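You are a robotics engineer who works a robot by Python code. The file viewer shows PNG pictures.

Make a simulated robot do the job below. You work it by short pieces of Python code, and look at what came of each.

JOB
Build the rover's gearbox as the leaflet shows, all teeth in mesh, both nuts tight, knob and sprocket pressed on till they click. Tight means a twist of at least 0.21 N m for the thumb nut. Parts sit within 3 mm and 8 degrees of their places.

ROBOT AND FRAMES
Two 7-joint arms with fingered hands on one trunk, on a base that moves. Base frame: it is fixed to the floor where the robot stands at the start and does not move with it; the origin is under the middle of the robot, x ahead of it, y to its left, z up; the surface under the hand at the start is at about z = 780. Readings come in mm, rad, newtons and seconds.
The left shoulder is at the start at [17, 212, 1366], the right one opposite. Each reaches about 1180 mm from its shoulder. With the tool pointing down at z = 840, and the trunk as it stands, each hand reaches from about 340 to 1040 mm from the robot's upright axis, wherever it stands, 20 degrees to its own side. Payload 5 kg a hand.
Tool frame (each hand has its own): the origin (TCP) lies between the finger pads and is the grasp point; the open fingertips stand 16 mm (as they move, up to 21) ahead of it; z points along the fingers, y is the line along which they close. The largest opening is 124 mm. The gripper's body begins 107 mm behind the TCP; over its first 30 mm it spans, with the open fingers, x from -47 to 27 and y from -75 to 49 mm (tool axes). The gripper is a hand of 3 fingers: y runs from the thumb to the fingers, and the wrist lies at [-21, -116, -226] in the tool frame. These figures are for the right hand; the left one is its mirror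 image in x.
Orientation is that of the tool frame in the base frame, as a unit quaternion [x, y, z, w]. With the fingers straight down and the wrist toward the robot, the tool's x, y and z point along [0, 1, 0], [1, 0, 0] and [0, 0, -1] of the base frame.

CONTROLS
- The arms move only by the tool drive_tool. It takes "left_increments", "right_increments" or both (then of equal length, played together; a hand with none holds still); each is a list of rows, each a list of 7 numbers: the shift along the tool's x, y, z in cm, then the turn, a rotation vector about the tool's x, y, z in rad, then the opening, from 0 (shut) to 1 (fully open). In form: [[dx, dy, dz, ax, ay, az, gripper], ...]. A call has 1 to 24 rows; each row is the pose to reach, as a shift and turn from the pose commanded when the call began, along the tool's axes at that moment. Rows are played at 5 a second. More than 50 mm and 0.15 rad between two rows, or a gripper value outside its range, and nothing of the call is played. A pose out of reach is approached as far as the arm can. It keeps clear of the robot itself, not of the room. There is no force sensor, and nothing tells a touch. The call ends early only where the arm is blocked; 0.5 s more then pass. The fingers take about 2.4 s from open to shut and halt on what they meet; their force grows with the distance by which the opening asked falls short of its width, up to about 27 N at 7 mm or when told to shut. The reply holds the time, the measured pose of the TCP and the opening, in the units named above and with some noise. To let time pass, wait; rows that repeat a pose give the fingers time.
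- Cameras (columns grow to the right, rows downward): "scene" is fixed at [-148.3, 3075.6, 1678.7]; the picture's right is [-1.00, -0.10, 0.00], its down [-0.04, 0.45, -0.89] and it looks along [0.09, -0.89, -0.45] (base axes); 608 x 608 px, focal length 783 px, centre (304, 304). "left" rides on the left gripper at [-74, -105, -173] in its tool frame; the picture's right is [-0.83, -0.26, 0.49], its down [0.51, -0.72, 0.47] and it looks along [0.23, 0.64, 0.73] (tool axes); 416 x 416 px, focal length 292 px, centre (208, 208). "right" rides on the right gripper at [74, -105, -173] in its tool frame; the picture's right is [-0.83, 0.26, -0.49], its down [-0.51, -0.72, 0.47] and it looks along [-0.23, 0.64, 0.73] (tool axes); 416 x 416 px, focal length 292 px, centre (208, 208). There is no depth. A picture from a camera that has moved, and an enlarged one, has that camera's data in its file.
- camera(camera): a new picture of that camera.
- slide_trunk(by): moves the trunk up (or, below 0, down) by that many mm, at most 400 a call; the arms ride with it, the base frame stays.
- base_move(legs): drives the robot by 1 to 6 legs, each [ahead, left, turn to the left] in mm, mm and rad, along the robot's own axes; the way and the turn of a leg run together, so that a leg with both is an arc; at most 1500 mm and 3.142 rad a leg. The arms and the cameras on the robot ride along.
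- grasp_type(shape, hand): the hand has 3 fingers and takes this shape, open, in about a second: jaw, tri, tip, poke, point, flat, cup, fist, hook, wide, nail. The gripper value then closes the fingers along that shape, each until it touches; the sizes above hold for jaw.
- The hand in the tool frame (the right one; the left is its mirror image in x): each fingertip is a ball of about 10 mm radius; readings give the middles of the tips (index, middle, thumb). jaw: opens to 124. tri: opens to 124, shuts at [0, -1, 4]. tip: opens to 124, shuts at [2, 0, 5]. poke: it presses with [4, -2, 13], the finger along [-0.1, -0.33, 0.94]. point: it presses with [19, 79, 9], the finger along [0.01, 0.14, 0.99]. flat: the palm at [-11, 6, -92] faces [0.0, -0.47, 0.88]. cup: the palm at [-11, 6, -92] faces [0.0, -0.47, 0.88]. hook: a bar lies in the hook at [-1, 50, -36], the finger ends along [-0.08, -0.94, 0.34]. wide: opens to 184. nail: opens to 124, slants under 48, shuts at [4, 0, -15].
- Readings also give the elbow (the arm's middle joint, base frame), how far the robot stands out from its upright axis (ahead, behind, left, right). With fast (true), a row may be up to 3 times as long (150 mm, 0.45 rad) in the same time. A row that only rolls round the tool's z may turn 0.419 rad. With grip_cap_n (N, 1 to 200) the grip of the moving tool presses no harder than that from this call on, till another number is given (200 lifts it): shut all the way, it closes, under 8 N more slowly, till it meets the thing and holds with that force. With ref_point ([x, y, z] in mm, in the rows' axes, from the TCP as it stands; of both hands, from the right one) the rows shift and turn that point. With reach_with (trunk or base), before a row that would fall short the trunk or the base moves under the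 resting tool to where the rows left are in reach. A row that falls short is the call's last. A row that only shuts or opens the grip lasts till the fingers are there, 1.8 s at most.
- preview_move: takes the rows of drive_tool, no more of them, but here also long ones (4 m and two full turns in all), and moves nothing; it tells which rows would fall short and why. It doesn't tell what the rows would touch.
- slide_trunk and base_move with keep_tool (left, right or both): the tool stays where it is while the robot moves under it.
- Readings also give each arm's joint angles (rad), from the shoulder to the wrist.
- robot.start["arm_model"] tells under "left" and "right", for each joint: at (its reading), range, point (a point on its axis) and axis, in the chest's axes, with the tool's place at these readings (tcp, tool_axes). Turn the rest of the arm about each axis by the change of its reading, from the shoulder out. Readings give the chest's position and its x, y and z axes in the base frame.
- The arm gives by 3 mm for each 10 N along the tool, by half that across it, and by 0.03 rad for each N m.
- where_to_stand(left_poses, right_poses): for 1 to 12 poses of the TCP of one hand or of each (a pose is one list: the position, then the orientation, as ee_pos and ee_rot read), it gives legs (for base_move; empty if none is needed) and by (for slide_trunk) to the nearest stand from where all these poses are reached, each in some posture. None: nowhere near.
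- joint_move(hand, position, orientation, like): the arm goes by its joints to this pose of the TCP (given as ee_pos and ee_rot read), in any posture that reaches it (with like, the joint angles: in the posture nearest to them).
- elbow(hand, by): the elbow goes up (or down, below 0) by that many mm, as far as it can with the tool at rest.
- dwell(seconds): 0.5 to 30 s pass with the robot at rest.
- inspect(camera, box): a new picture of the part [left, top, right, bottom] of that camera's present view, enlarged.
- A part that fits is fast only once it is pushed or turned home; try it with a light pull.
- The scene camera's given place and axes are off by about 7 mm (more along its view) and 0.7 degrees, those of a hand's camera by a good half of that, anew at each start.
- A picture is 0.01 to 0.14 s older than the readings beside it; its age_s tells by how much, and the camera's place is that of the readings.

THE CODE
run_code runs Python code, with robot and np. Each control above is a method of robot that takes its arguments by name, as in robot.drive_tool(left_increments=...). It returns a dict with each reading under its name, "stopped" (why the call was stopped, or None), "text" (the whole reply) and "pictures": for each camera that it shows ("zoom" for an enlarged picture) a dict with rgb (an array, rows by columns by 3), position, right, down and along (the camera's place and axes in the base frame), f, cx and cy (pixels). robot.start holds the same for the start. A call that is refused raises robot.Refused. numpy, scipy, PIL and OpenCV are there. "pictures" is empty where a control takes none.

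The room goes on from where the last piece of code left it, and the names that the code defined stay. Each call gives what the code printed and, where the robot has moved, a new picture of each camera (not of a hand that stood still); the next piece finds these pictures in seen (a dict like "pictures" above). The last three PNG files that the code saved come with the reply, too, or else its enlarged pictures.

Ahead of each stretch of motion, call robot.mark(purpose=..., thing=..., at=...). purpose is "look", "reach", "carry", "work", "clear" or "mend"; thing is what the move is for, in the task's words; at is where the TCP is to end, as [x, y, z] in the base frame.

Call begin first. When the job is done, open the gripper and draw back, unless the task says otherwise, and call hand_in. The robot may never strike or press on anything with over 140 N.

Request:
begin()

```text
The code runs in /workdir/runs/start0.
time_s: 0.0
left_ee_pos: [806.9, 92.9, 1069.5]
left_ee_rot: [0.707, 0.707, 0.001, 0.0]
left_opening: 123.5
left_shape: jaw
left_fingertips: [[-9.5, 71.1, 3.6], [16.6, 71.5, 4.9], [-0.4, -72.5, 2.1]]
left_joint angles: [0.988, 0.278, -0.525, 1.625, 0.321, -1.628, 0.522]
left_elbow: [377.3, 324.0, 1065.2]
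right_ee_pos: [609.7, -522.8, 1038.9]
right_ee_rot: [0.707, 0.707, 0.0, 0.001]
right_opening: 123.8
right_shape: jaw
right_fingertips: [[8.9, 71.0, 3.7], [-15.7, 71.5, 5.3], [-0.4, -71.6, 2.1]]
right_joint angles: [0.464, 0.511, 0.391, 1.909, 0.599, -1.7, -0.154]
right_elbow: [165.5, -456.6, 982.8]
trunk travel left (down, up): [-549.0, 14.0]
robot x, y, heading: [-3.0, 1.6, -0.0]
stands out: [903.0, 260.0, 413.0, 608.0]
chest position: [-3.9, -0.1, 1370.7]
chest axes: [[0.984, 0.0, -0.1782], [0.0, 1.0, 0.0], [0.1782, 0.0, 0.984]]
at 0 s; pictures: scene, right, left
```

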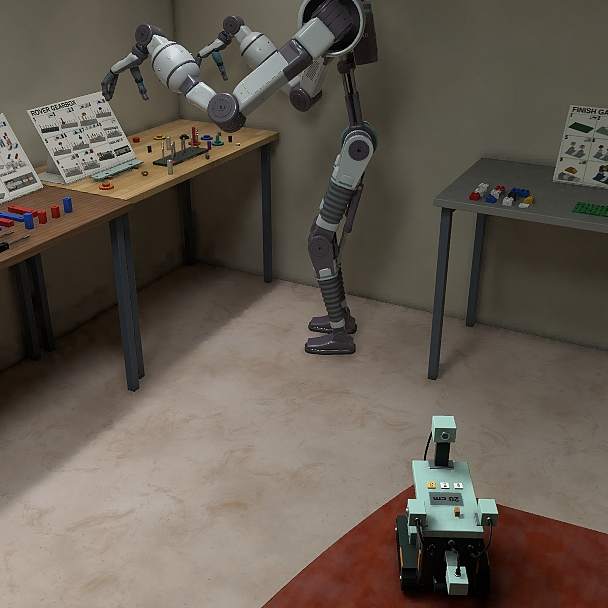

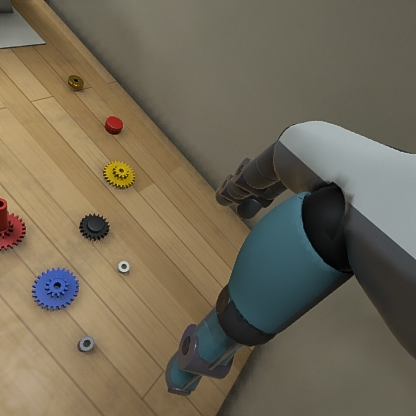

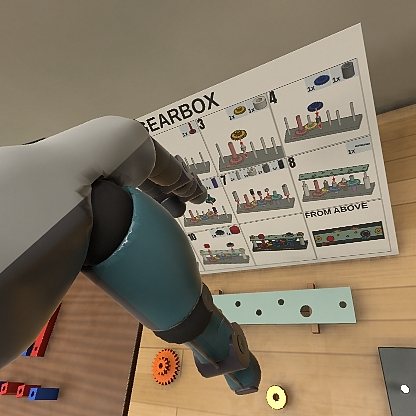

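```python
from PIL import Image
import os
print(os.getcwd())
print(robot.start.keys())
print(robot.start["arm_model"])
r=robot.inspect(camera="scene", box=[20,85,150,195])
Image.fromarray(r['pictures']['zoom']['rgb']).save('z1.png')
print(r['pictures']['zoom']['rgb'].shape)
r=robot.inspect(camera="scene", box=[90,105,260,205])
Image.fromarray(r['pictures']['zoom']['rgb']).save('z2.png')
r=robot.inspect(camera="left", box=[180,40,400,270])
Image.fromarray(r['pictures']['zoom']['rgb']).save('z3.png')
print(r['text'])
```

```text
/workdir/runs/start0
dict_keys(['stopped', 'text', 'time_s', 'left_ee_pos', 'left_ee_rot', 'left_opening', 'left_shape', 'left_fingertips', 'left_joint angles', 'left_elbow', 'right_ee_pos', 'right_ee_rot', 'right_opening', 'right_shape', 'right_fingertips', 'right_joint angles', 'right_elbow', 'trunk travel left (down, up)', 'robot x, y, heading', 'stands out', 'chest position', 'chest axes', 'pictures', 'arm_model'])
{'left': {'at': [0.98855, 0.27716, -0.52552, 1.62543, 0.32114, -1.62892, 0.52116], 'range': [[-1.15192, 2.96706], [-0.40143, 2.56563], [-2.56563, 2.56563], [0.03491, 2.51327], [-2.86234, 2.86234], [-2.00713, 2.00713], [-3.00197, 3.00197]], 'point': [[20.0, 127.9, 0.0], [20.0, 211.7, 0.0], [135.3, 251.0, -75.9], [425.5, 325.3, -229.8], [532.6, 263.9, -152.1], [696.4, 114.8, 50.6], [736.8, 114.8, 13.3]], 'axis': [[0.0, -1.0, 0.0], [0.5498, 0.0, 0.8353], [-0.8034, -0.2736, 0.5288], [-0.0782, -0.832, -0.5492], [-0.5456, 0.4968, -0.6749], [-0.3376, -0.8674, -0.3656], [-0.7341, -0.0005, 0.679]], 'slides': [False, False, False, False, False, False, False], 'tcp': [850.4, 93.5, -150.8], 'tool_axes': [[-0.0005, 1.0, 0.0001], [0.9841, 0.0005, 0.1776], [0.1776, 0.0002, -0.9841]]}, 'right': {'at': [0.46426, 0.51156, 0.39148, 1.90887, 0.59778, -1.69943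, -0.15324], 'range': [[-1.15192, 2.96706], [-0.40143, 2.56563], [-2.56563, 2.56563], [0.03491, 2.51327], [-2.86234, 2.86234], [-2.00713, 2.00713], [-3.00197, 3.00197]], 'point': [[20.0, -128.0, 0.0], [20.0, -211.7, 0.0], [76.0, -282.0, -111.9], [233.5, -457.9, -352.1], [336.3, -499.9, -257.6], [507.8, -545.4, -15.4], [548.2, -545.4, -52.7]], 'axis': [[0.0, -1.0, 0.0], [-0.8941, 0.0, -0.4478], [0.3905, -0.4896, -0.7796], [-0.5438, -0.806, 0.2338], [0.5713, -0.1515, 0.8066], [-0.1035, -0.9883, -0.1123], [0.7342, 0.0002, -0.6789]], 'slides': [False, False, False, False, False, False, False], 'tcp': [661.8, -524.0, -216.7], 'tool_axes': [[-0.0001, 1.0, 0.0003], [0.9841, 0.0, 0.1778], [0.1778, 0.0003, -0.9841]]}}
(608, 608, 3)
1.81 times; it has an f, cx and cy of its own
at 0 s; pictures: z1.png, z2.png, z3.png
```

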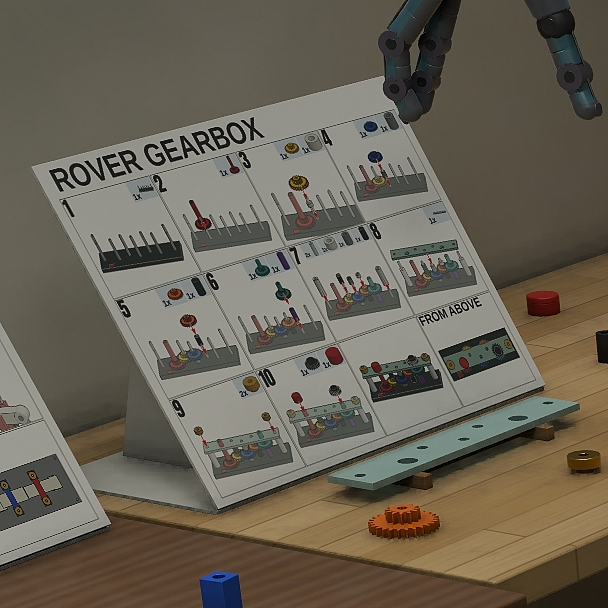

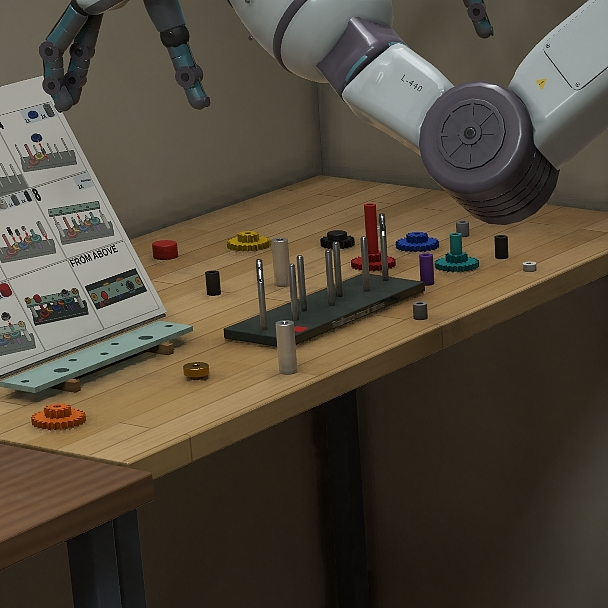

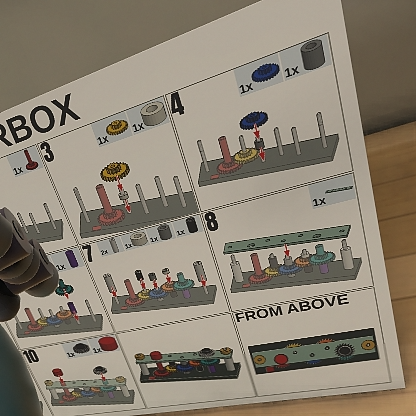

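```python
import cv2
def zoom(cam, box, name=None, scale=1):
    r=robot.inspect(camera=cam, box=[int(b) for b in box])
    p=r['pictures']['zoom']
    if name:
        im=Image.fromarray(p['rgb'])
        if scale!=1: im=im.resize((int(im.width*scale),int(im.height*scale)),Image.LANCZOS)
        im.save(name)
    return p
p=zoom('scene',[25,95,126,196],'z1.png',2)
p=zoom('left',[215,85,290,160],'z2.png',2)
p=zoom('left',[280,60,365,145],'z3.png',2)
print({k:v for k,v in p.items() if k!='rgb'})
```

```text
{'position': array([ 703.3,   20.2, 1243.2]), 'right': array([-0.2609, -0.8301, -0.4927]), 'down': array([-0.723 ,  0.5063, -0.4701]), 'along': array([ 0.6397,  0.2335, -0.7322]), 'f': 1428.6, 'cx': -352.4, 'cy': 724.3, 'age_s': 0.046}
at 0 s; pictures: z1.png, z2.png, z3.png
```

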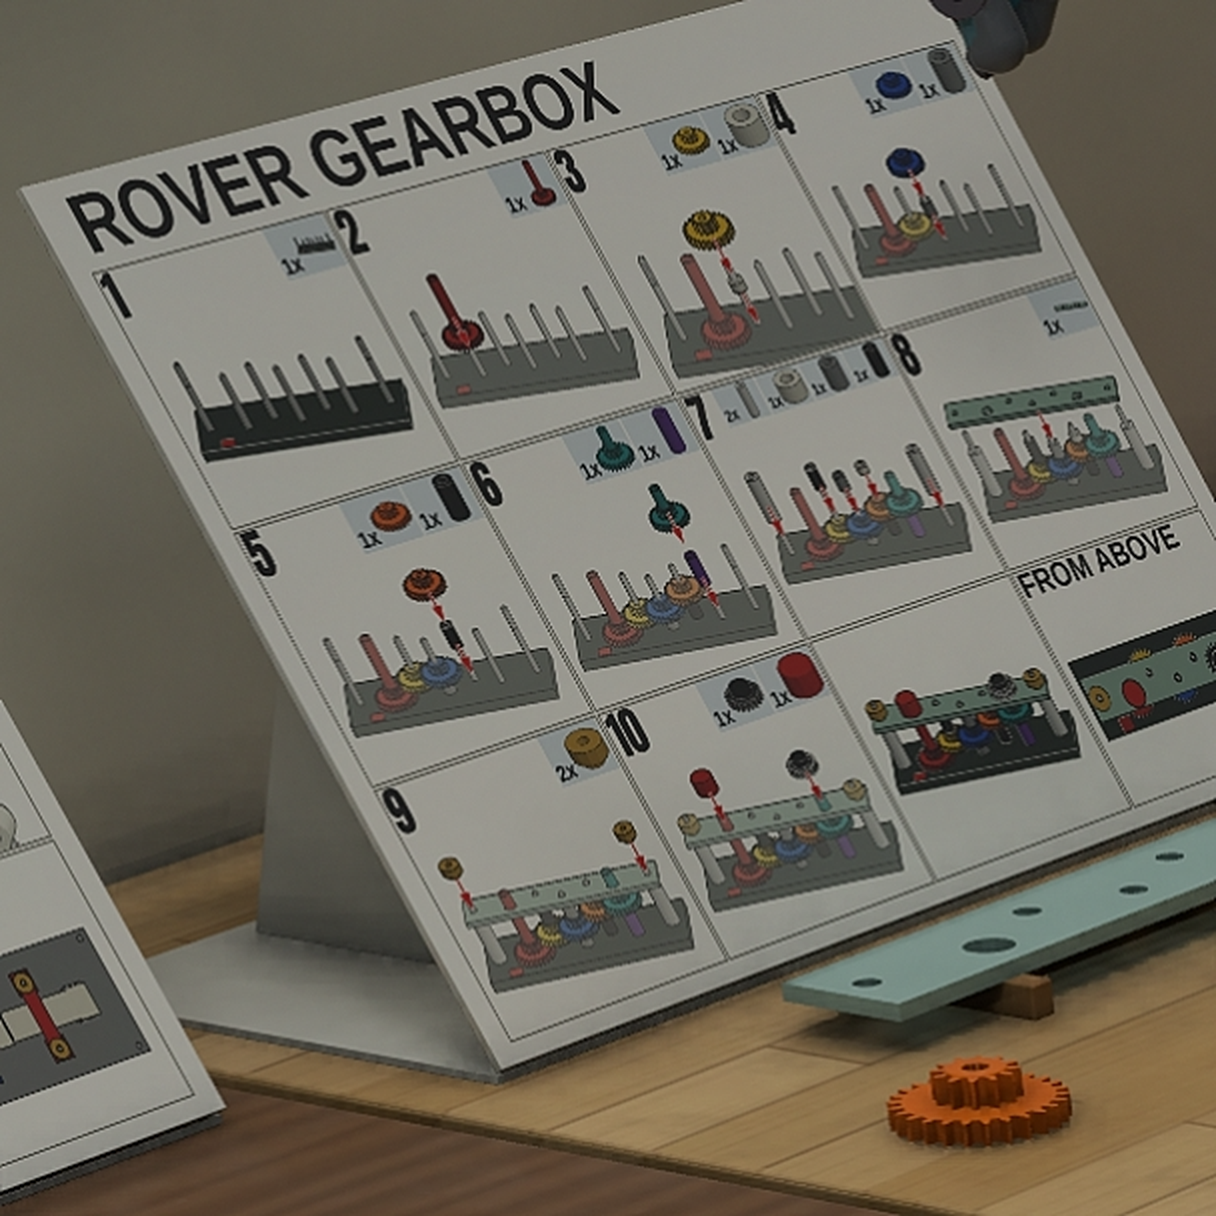

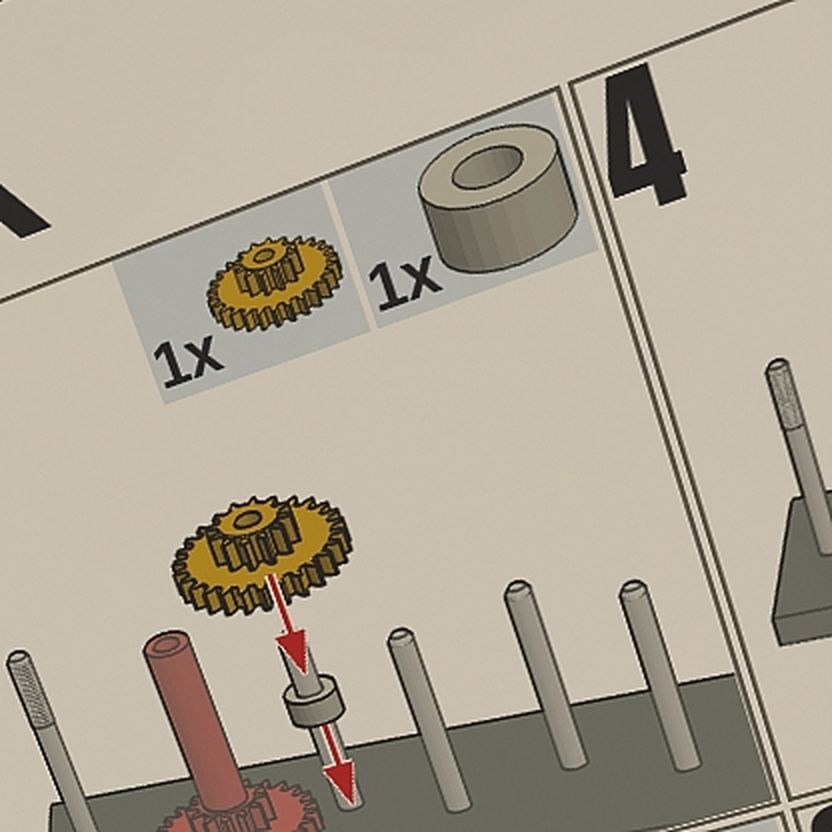

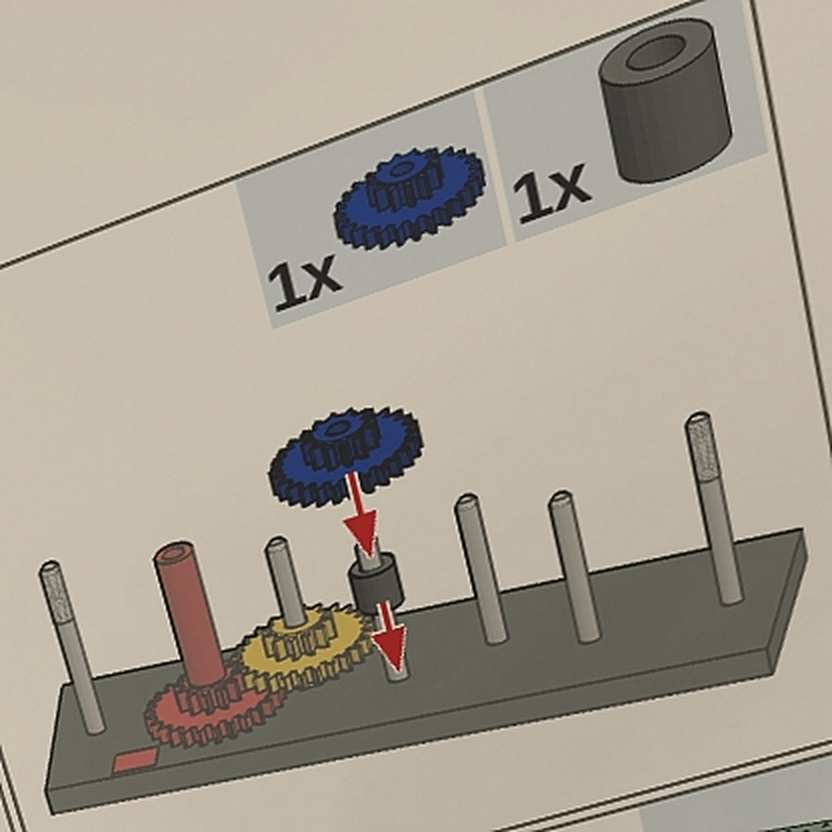

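```python
p=zoom('left',[218,160,295,237],'z1.png',2.5)
p=zoom('left',[290,135,385,230],'z2.png',2.5)
p=zoom('left',[300,195,390,275],'z3.png',2.5)
```

```text
at 0 s; pictures: z1.png, z2.png, z3.png
```

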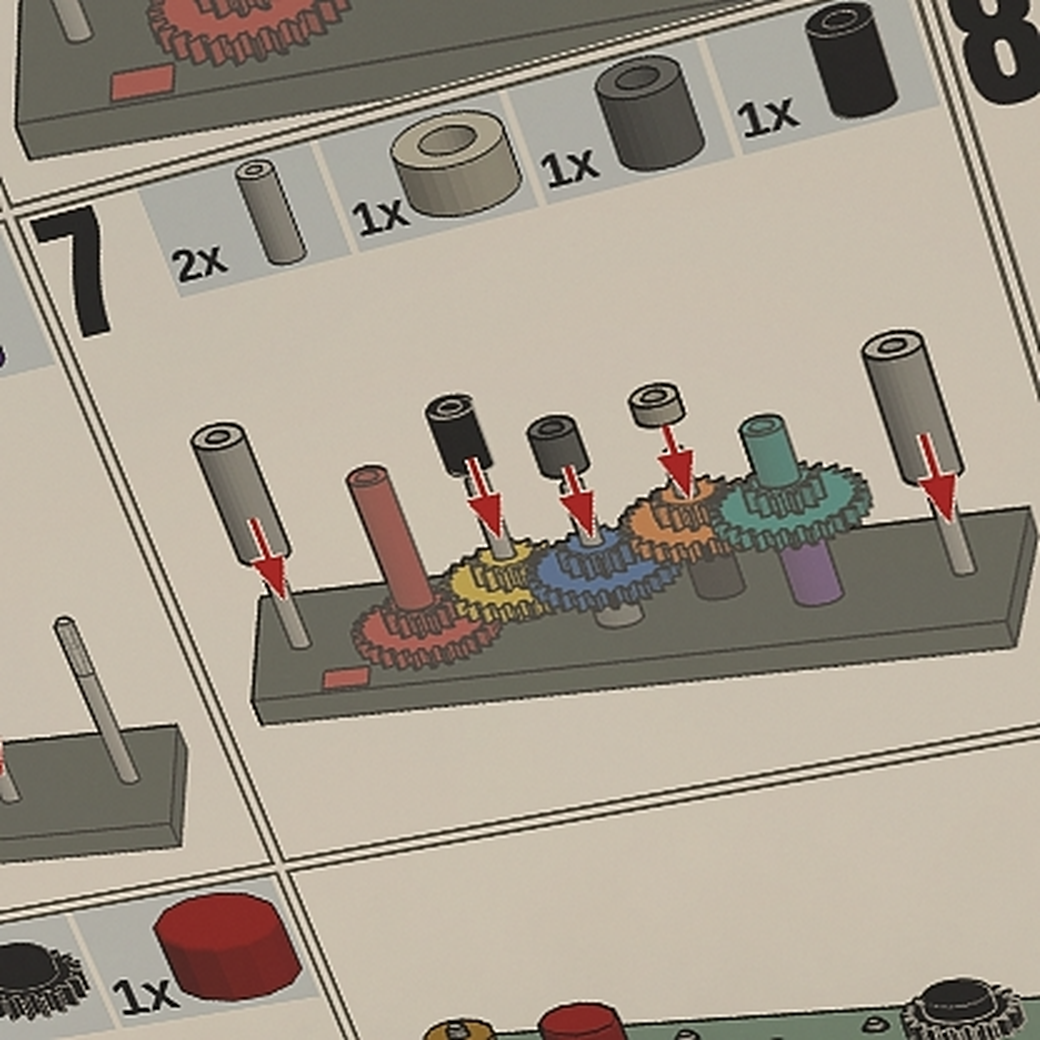

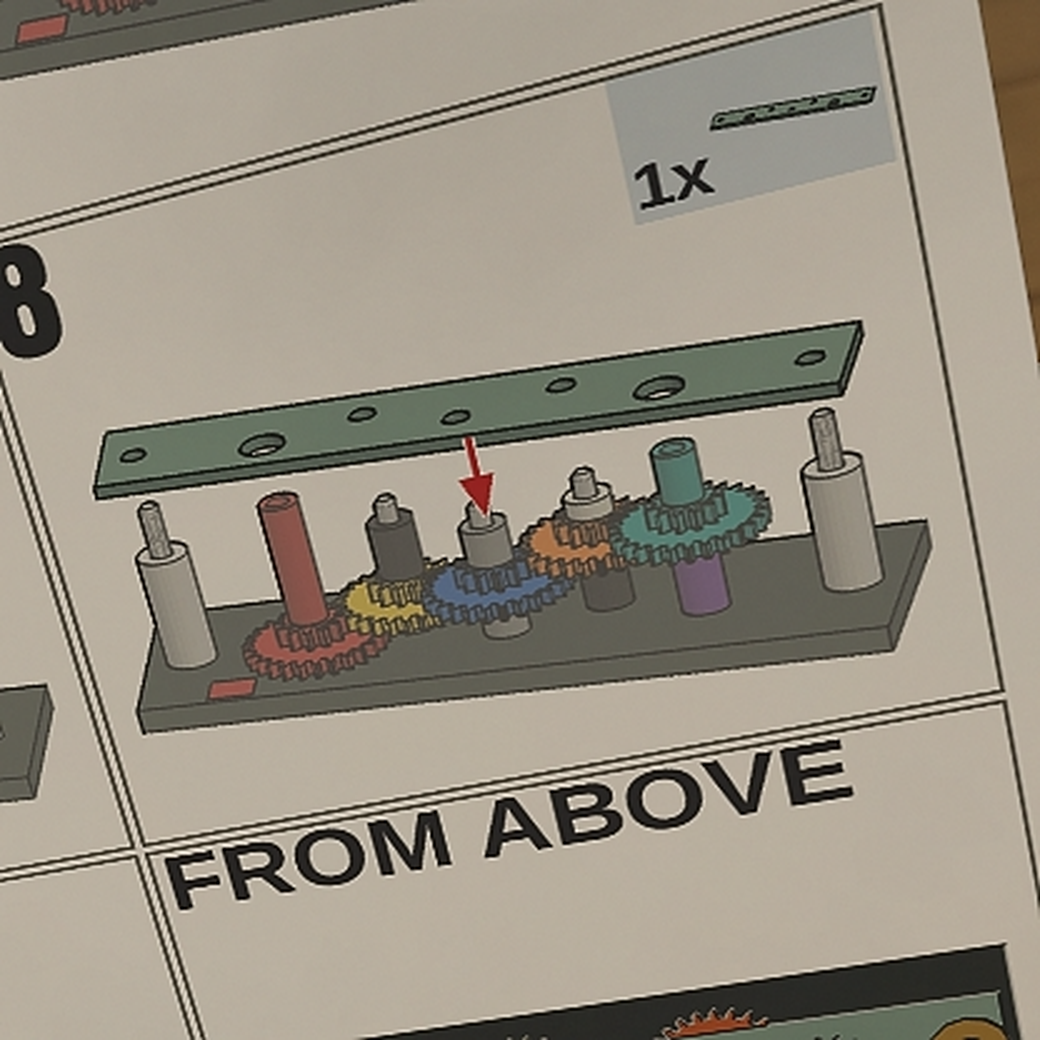

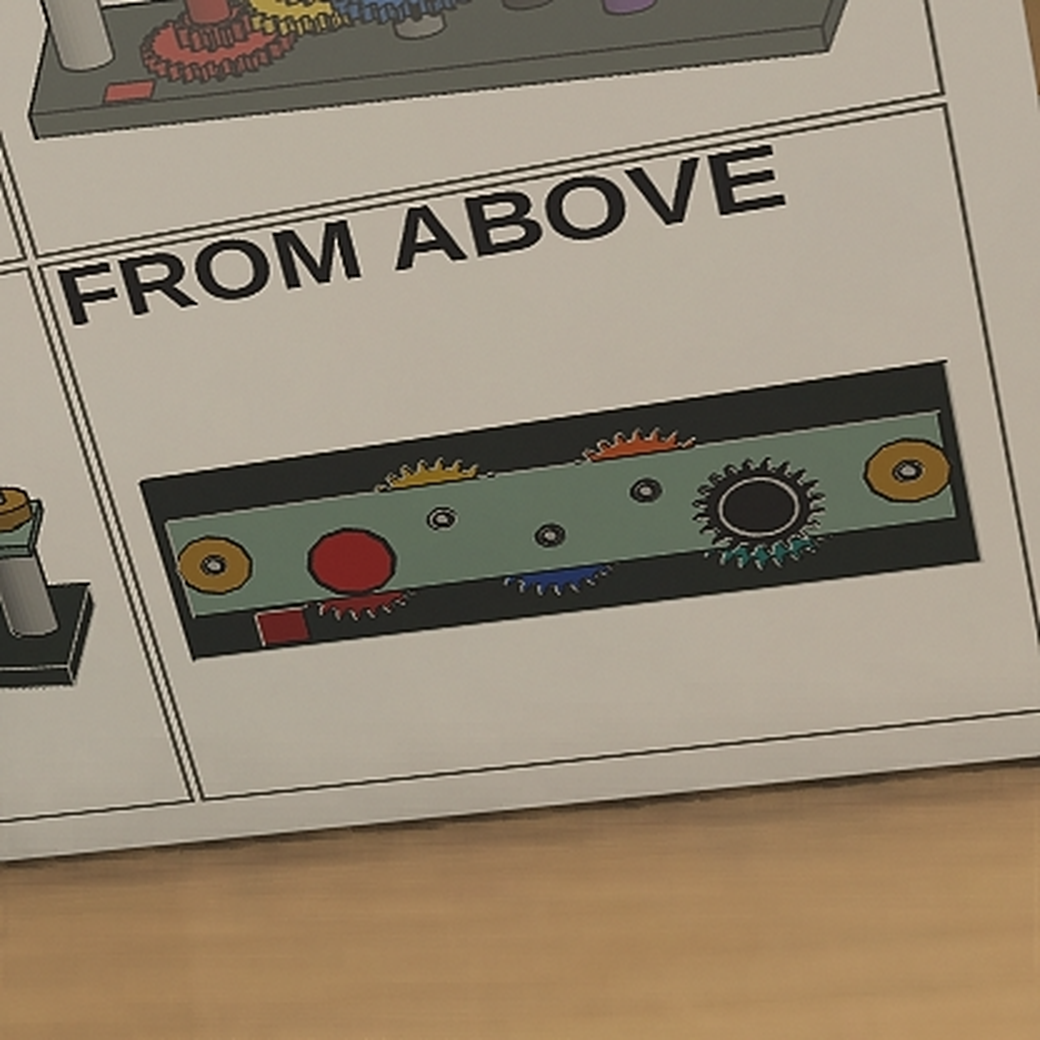

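```python
p=zoom('left',[185,205,255,275],'z1.png',2.5)
p=zoom('left',[243,205,313,275],'z2.png',2.5)
p=zoom('left',[170,165,240,235],'z3.png',2.5)
```

```text
at 0 s; pictures: z1.png, z2.png, z3.png
```

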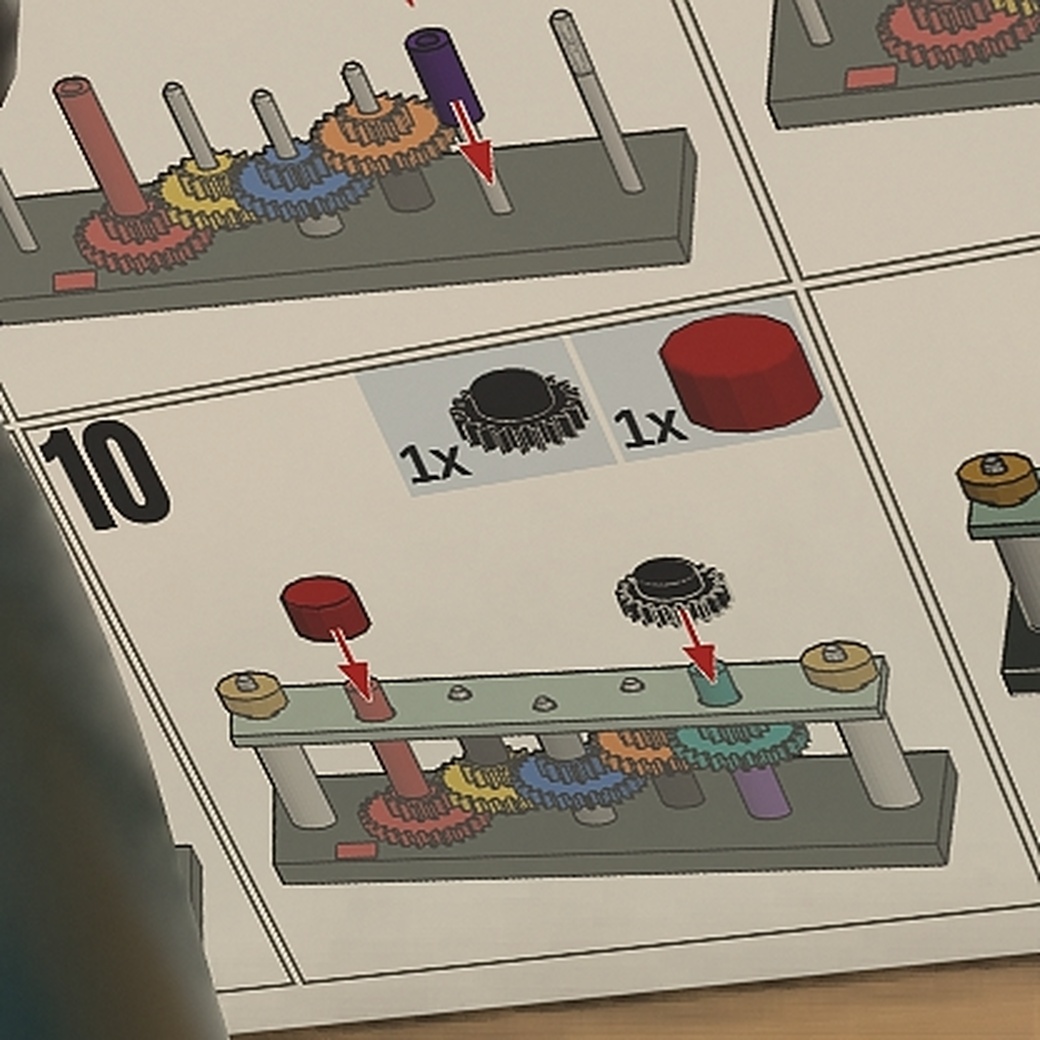

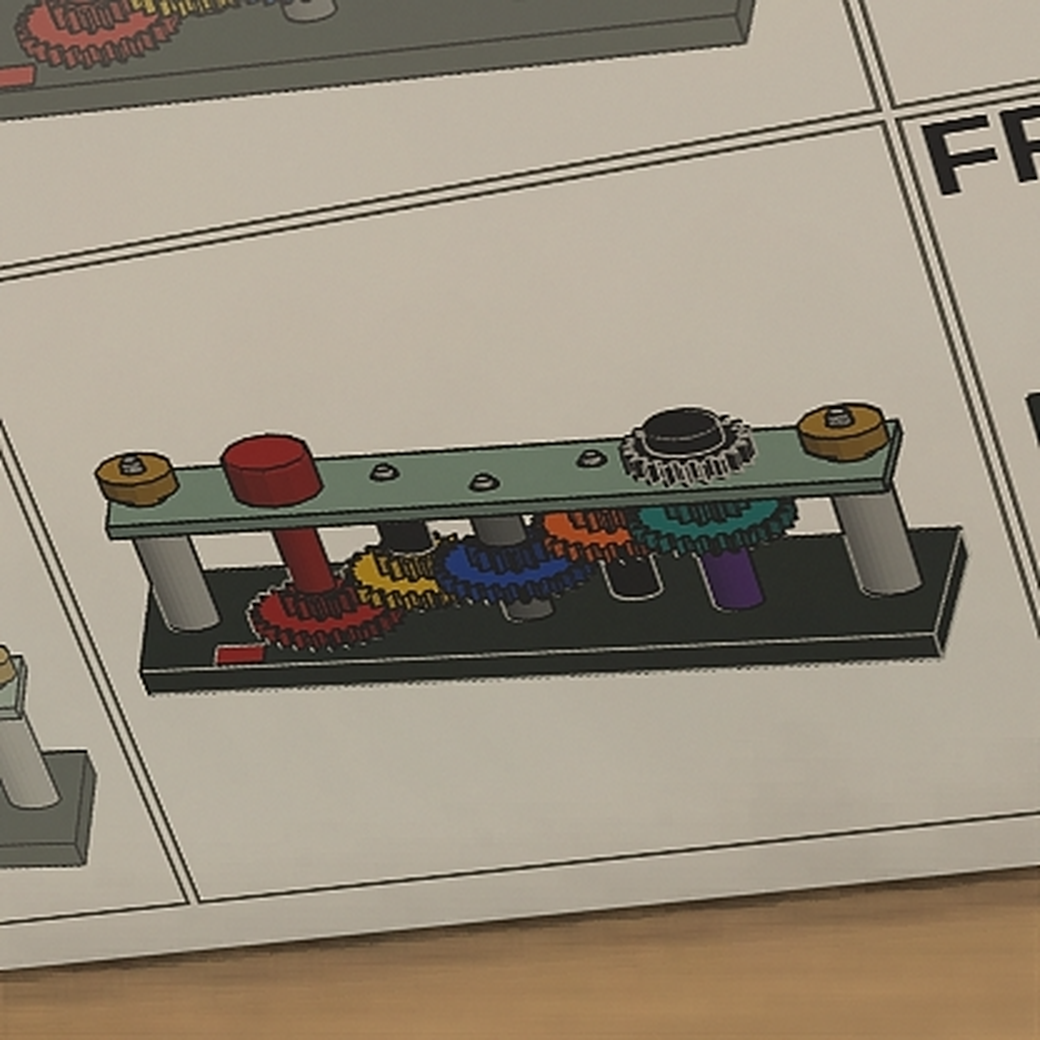

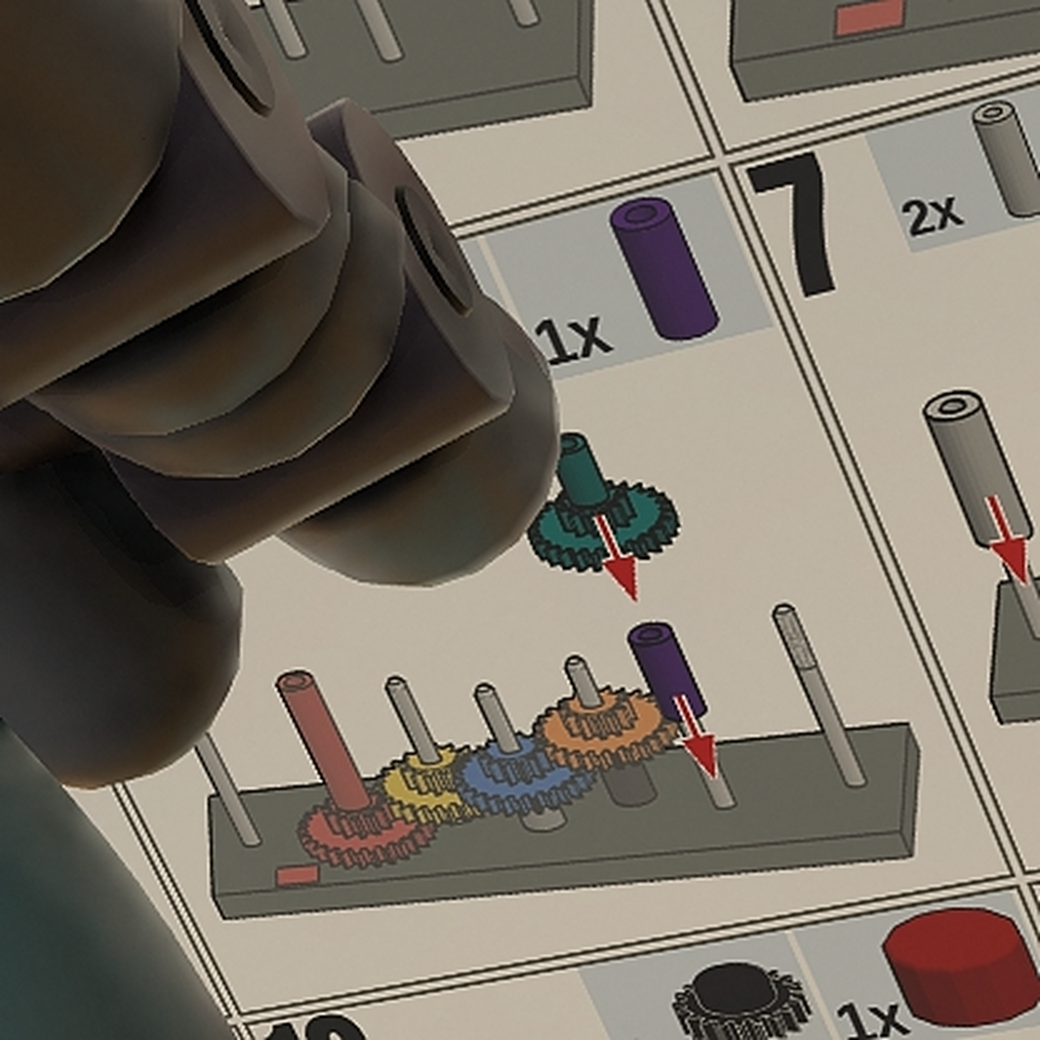

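```python
p=zoom('scene',[140,110,241,211],'z1.png',2)
p=zoom('right',[0,160,200,360],'z2.png',2.5)
p=zoom('left',[200,260,416,416],'z3.png',2.5)
```

```text
at 0 s; pictures: z1.png, z2.png, z3.png
```

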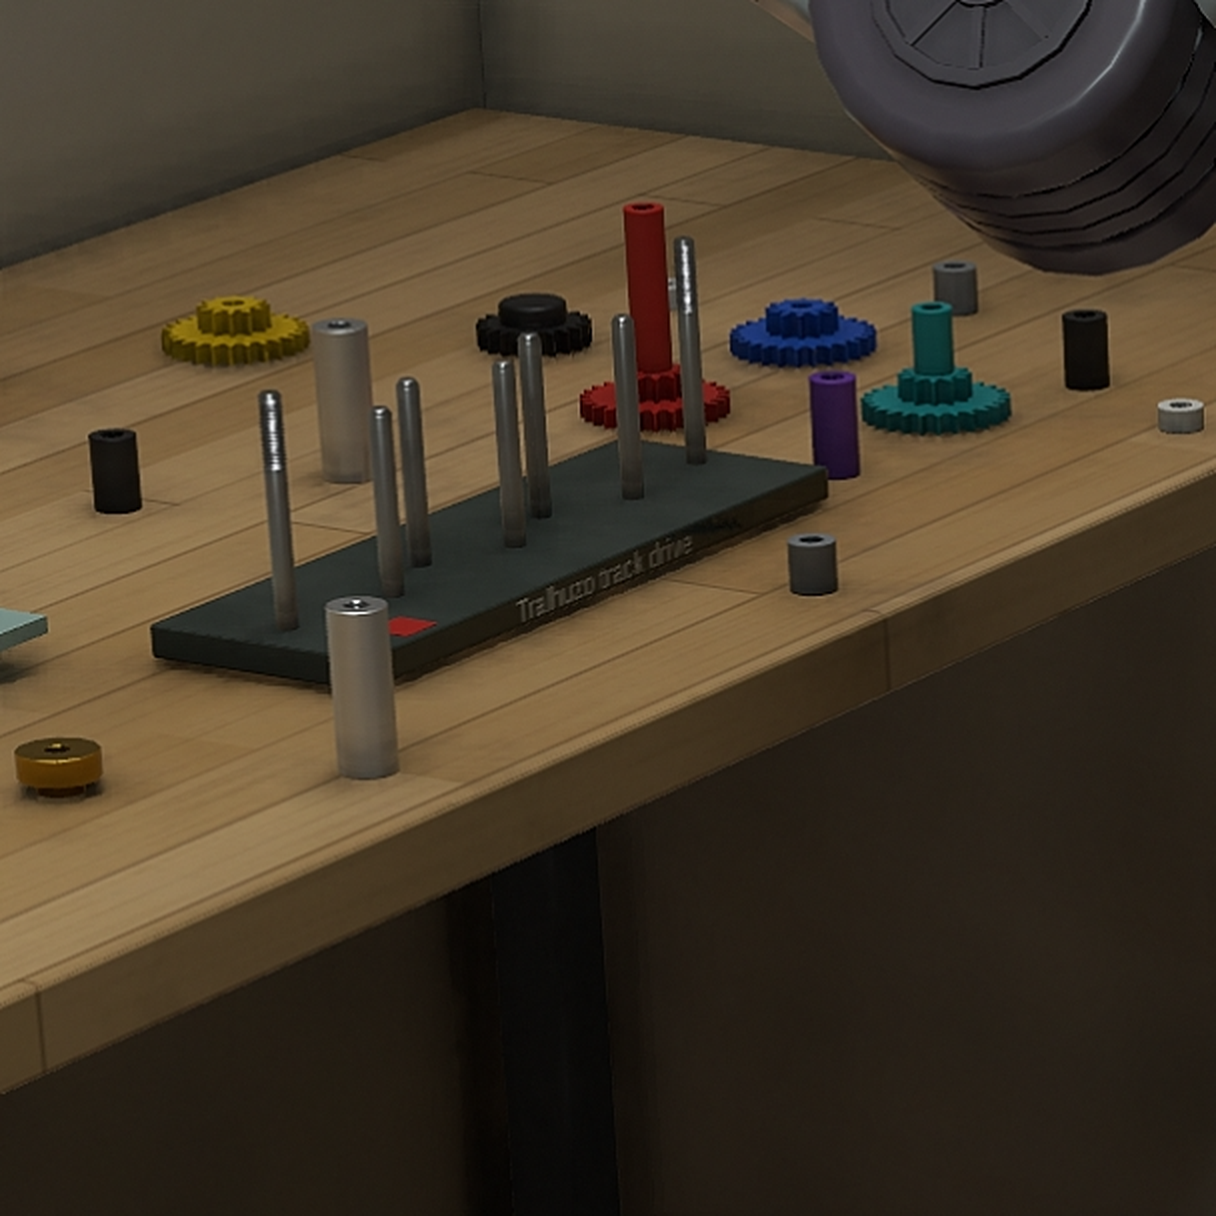

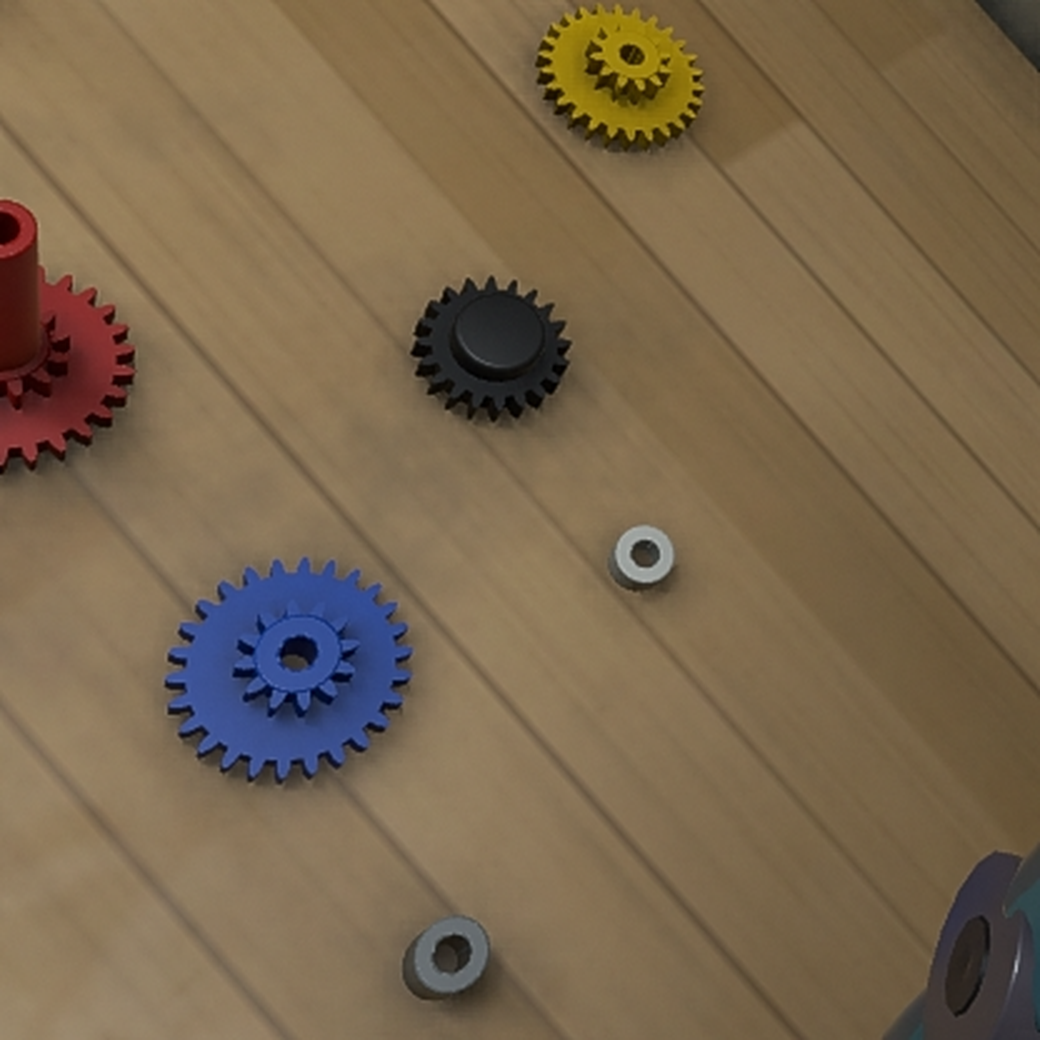

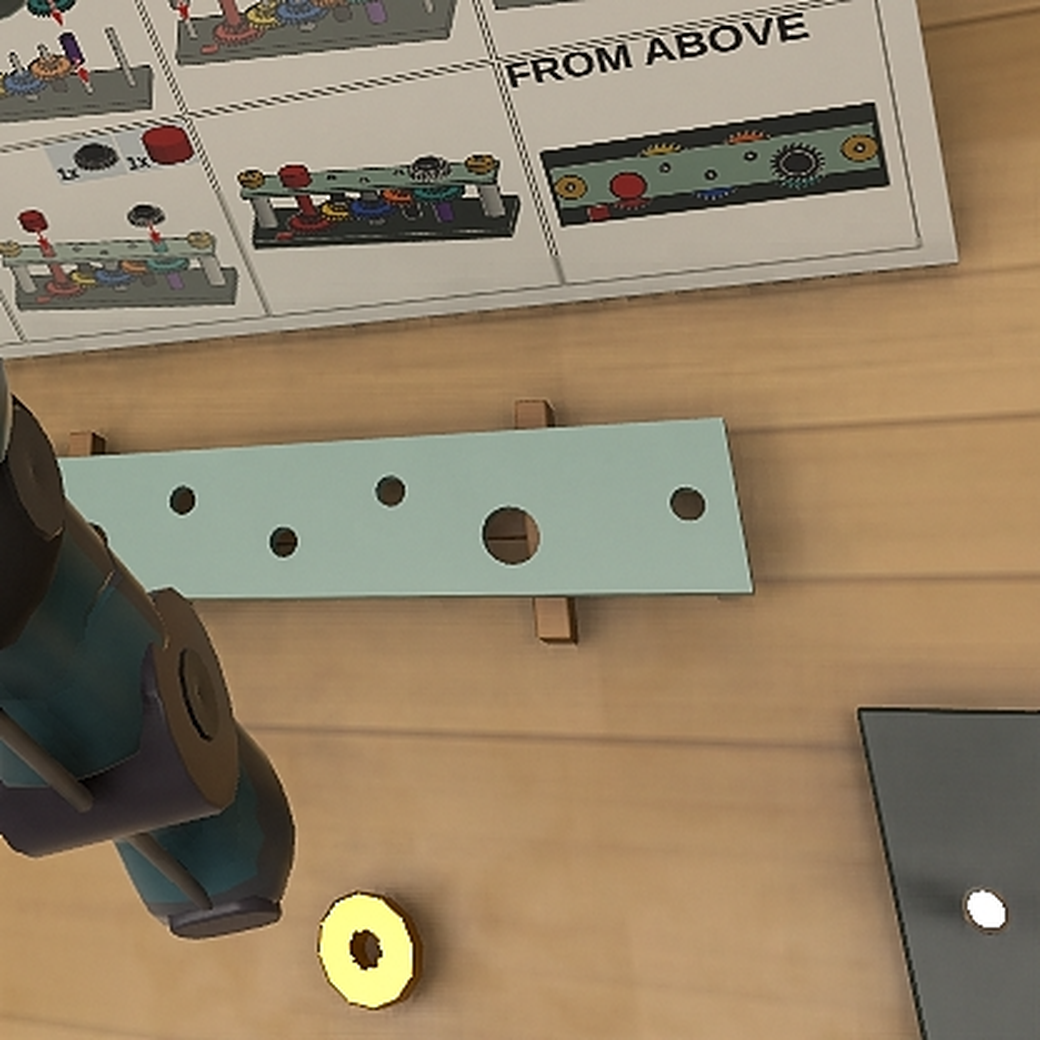

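```python
from scipy.spatial.transform import Rotation as Rot
np.set_printoptions(precision=2, suppress=True, linewidth=160)
def ray(p,u,v):
    d=np.array(p['along'])+np.array(p['right'])*(u-p['cx'])/p['f']+np.array(p['down'])*(v-p['cy'])/p['f']
    return np.array(p['position'],float), d/np.linalg.norm(d)
def onz(p,u,v,z):
    o,d=ray(p,u,v); return o+d*(z-o[2])/d[2]
def proj(p,X):
    X=np.asarray(X,float)-np.array(p['position'])
    zc=X@np.array(p['along'])
    return np.stack([p['cx']+p['f']*(X@np.array(p['right']))/zc, p['cy']+p['f']*(X@np.array(p['down']))/zc],-1)
def tri(rays):
    A=np.zeros((3,3));b=np.zeros(3)
    for o,d in rays:
        M=np.eye(3)-np.outer(d,d);A+=M;b+=M@o
    X=np.linalg.solve(A,b)
    return X,[np.linalg.norm((np.eye(3)-np.outer(d,d))@(X-o)) for o,d in rays]
S0=robot.start['pictures']
for k in S0: print(k,{a:b for a,b in S0[k].items() if a!='rgb'})
ps=zoom('scene',[140,110,241,211]); pr=zoom('right',[0,160,200,360]); pl=zoom('left',[200,260,416,416])
print({a:b for a,b in pl.items() if a!='rgb'}, pl['rgb'].shape)
print('yellow',tri([ray(ps,233/2,302/2),ray(pr,632/2.5,54/2.5)]))
print('blue',tri([ray(ps,802/2,304/2),ray(pr,298/2.5,653/2.5)]))
print('sprocket',tri([ray(ps,532/2,301/2),ray(pr,499/2.5,331/2.5)]))
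print('grey',tri([ray(ps,954/2,266/2),ray(pr,451/2.5,954/2.5)]))
print('red',tri([ray(ps,643/2,207/2),ray(pr,5/2.5,228/2.5)]))
print('nut',tri([ray(ps,58/2,748/2),ray(pl,366/2.5,949/2.5)]))
print('post',tri([ray(ps,270/2,393/2),ray(pl,985/2.5,909/2.5)]))
print('corner',tri([ray(ps,151/2,626/2),ray(pl,860/2.5,710/2.5)]))
for n,(u,v) in dict(post1=(287,627),a1=(393,594),a2=(421,563),a3=(515,544),a4=(541,515),a5=(633,496),post2=(696,461),c0=(151,626),c2=(828,467),c3=(640,441)).items():
    print(n,onz(ps,u/2,v/2,792))
for n,(u,v) in dict(so1=(369,770),so2=(346,476),bk1=(118,507),bk2=(1087,384),gr1=(813,588),gr2=(956,309),wh=(1181,427),pur=(836,472),teal=(937,417),red=(656,415),blue=(803,352),yel=(236,350),spr=(534,345),nut=(60,790),e1=(0,990),e2=(1216,470),c=(478,108)).items():
    print(n,onz(ps,u/2,v/2,780))
```

```text
scene {'position': array([-148.3, 3075.6, 1678.7]), 'right': array([-1. , -0.1,  0. ]), 'down': array([-0.04,  0.45, -0.89]), 'along': array([ 0.09, -0.89, -0.45]), 'f': 782.7, 'cx': 304.0, 'cy': 304.0, 'age_s': 0.022}
right {'position': array([ 504.7, -450.1, 1211.2]), 'right': array([ 0.26, -0.83,  0.49]), 'down': array([-0.72, -0.51, -0.47]), 'along': array([ 0.64, -0.23, -0.73]), 'f': 291.9, 'cx': 208.0, 'cy': 208.0, 'age_s': 0.039}
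left {'position': array([ 703.3,   20.2, 1243.2]), 'right': array([-0.26, -0.83, -0.49]), 'down': array([-0.72,  0.51, -0.47]), 'along': array([ 0.64,  0.23, -0.73]), 'f': 291.9, 'cx': 208.0, 'cy': 208.0, 'age_s': 0.046}
{'position': array([ 703.3,   20.2, 1243.2]), 'right': array([-0.26, -0.83, -0.49]), 'down': array([-0.72,  0.51, -0.47]), 'along': array([ 0.64,  0.23, -0.73]), 'f': 562.2, 'cx': 15.4, 'cy': 15.4, 'age_s': 0.046} (416, 416, 3)
yellow (array([ 856.87, -407.28,  762.81]), [np.float64(6.138795262517231), np.float64(6.138795262517378)])
blue (array([ 633.8 , -424.72,  758.79]), [np.float64(1.3920462848928465), np.float64(1.3920462848930275)])
sprocket (array([ 741.47, -421.99,  759.46]), [np.float64(2.328313457584911), np.float64(2.3283134575846467)])
grey (array([ 586.5 , -497.76,  755.87]), [np.float64(4.174172255208681), np.float64(4.174172255208861)])
red (array([ 670.84, -318.86,  822.41]), [np.float64(1.9770545430033057), np.float64(1.9770545430033342)])
nut (array([752.4 , 174.32, 763.99]), [np.float64(3.189951939148445), np.float64(3.189951939148399)])
post (array([713.68,  18.23, 841.13]), [np.float64(5.783988164114389), np.float64(5.783988164114388)])
corner (array([763.1,  17.6, 758.7]), [np.float64(4.741145865467256), np.float64(4.741145865467045)])
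post1 [690.23 124.69 792.  ]
a1 [664.92  83.87 792.  ]
a2 [664.53  46.97 792.  ]
a3 [638.47  21.5  792.  ]
a4 [637.9 -14.2 792. ]
a5 [611.91 -40.42 792.  ]
post2 [599.96 -86.13 792.  ]
c0 [734.99 127.82 792.  ]
c2 [552.74 -82.92 792.  ]
c3 [ 625.04 -109.69  792.  ]
so1 [635.29 237.73 780.  ]
so2 [727.96 -98.17 780.  ]
bk1 [796.8  -51.94 780.  ]
bk2 [ 491.41 -243.63  780.  ]
gr1 [536.69  22.91 780.  ]
gr2 [ 558.85 -343.54  780.  ]
wh [ 447.66 -189.39  780.  ]
pur [ 558.11 -119.57  780.  ]
teal [ 536.81 -194.3   780.  ]
red [ 637.45 -187.38  780.  ]
blue [ 602.88 -277.65  780.  ]
yel [ 810.28 -260.66  780.  ]
spr [ 703.21 -277.97  780.  ]
nut [727.24 267.65 780.  ]
e1 [690.72 461.82 780.  ]
e2 [ 425.84 -134.8   780.  ]
c [ 810.31 -635.97  780.  ]
at 0 s; pictures: 017_zoom.png, 018_zoom.png, 019_zoom.png
```

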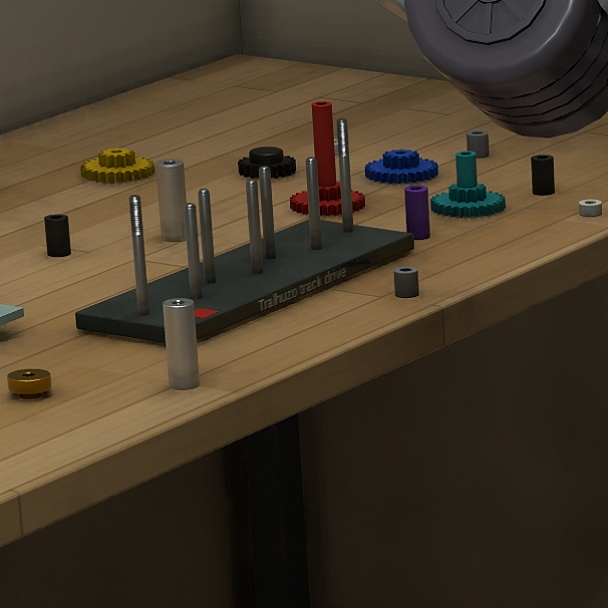

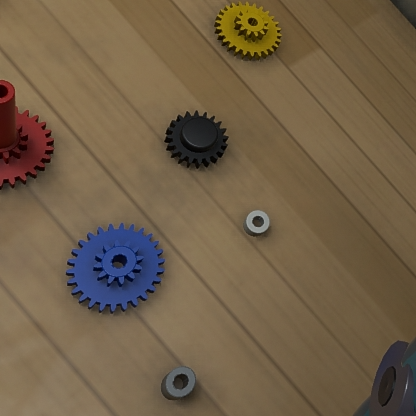

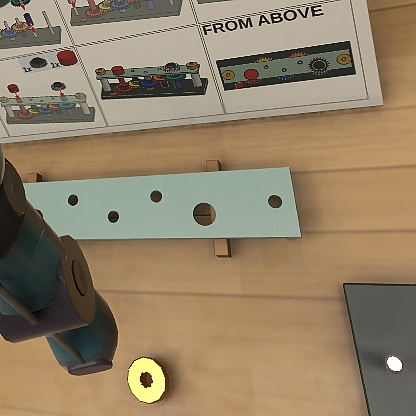

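```python
r=robot.camera(camera='right'); print(r.keys()); print(r['text'])
for i in range(4):
    r=robot.camera(camera='right'); p=r['pictures']['right']; print(p['position'],np.round(p['along'],5).tolist(), r.get('right_ee_pos'), r.get('right_ee_rot'))
def poseof(r,h):
    return np.array(r[h+'_ee_pos'],float), Rot.from_quat(r[h+'_ee_rot']).as_matrix()
def draw(p,name,pts=(),curves=(),scale=2,crop=None):
    im=cv2.resize(p['rgb'],None,fx=scale,fy=scale,interpolation=cv2.INTER_CUBIC).copy()
    for X in pts:
        u,v=proj(p,X)*scale
        cv2.drawMarker(im,(int(u),int(v)),(0,255,0),cv2.MARKER_CROSS,12,1)
    for C in curves:
        uv=proj(p,C)*scale-0.5
        cv2.polylines(im,[np.round(uv*16).astype(np.int32)],False,(0,255,0),1,cv2.LINE_AA,4)
    if name: Image.fromarray(im).save(name)
    return im
st=robot.start
tips={}
for h in ('left','right'):
    P,R=poseof(st,h); tips[h]=P+np.array(st[h+'_fingertips'])@R.T
    print(h,tips[h],proj(S0['scene'],tips[h]))
pa=zoom('scene',[80,20,181,121]); draw(pa,'z1.png',list(tips['left']))
pb=zoom('scene',[175,10,276,111]); draw(pb,'z2.png',list(tips['right'])+[st['left_elbow']])
pc=zoom('right',[30,40,170,180],'z3.png',2.5)
```

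```text
dict_keys(['stopped', 'text', 'taken', 'pictures'])
taken
[ 504.7 -450.1 1211.2] [0.6407, -0.2318, -0.7319] None None
[ 504.7 -450.1 1211.2] [0.6407, -0.2318, -0.7319] None None
[ 504.7 -450.1 1211.2] [0.6407, -0.2318, -0.7319] None None
[ 504.7 -450.1 1211.2] [0.6407, -0.2318, -0.7319] None None
left [[ 878.01   83.41 1065.99]
 [ 878.41  109.51 1064.72]
 [ 734.4    92.5  1067.3 ]] [[113.23  88.55]
 [111.04  90.26]
 [148.93  89.4 ]]
right [[ 680.71 -513.91 1035.29]
 [ 681.21 -538.51 1033.72]
 [ 538.1  -523.2  1036.7 ]] [[197.39  69.73]
 [198.47  69.11]
 [228.76  69.58]]
at 0 s; pictures: z1.png, z2.png, z3.png
```

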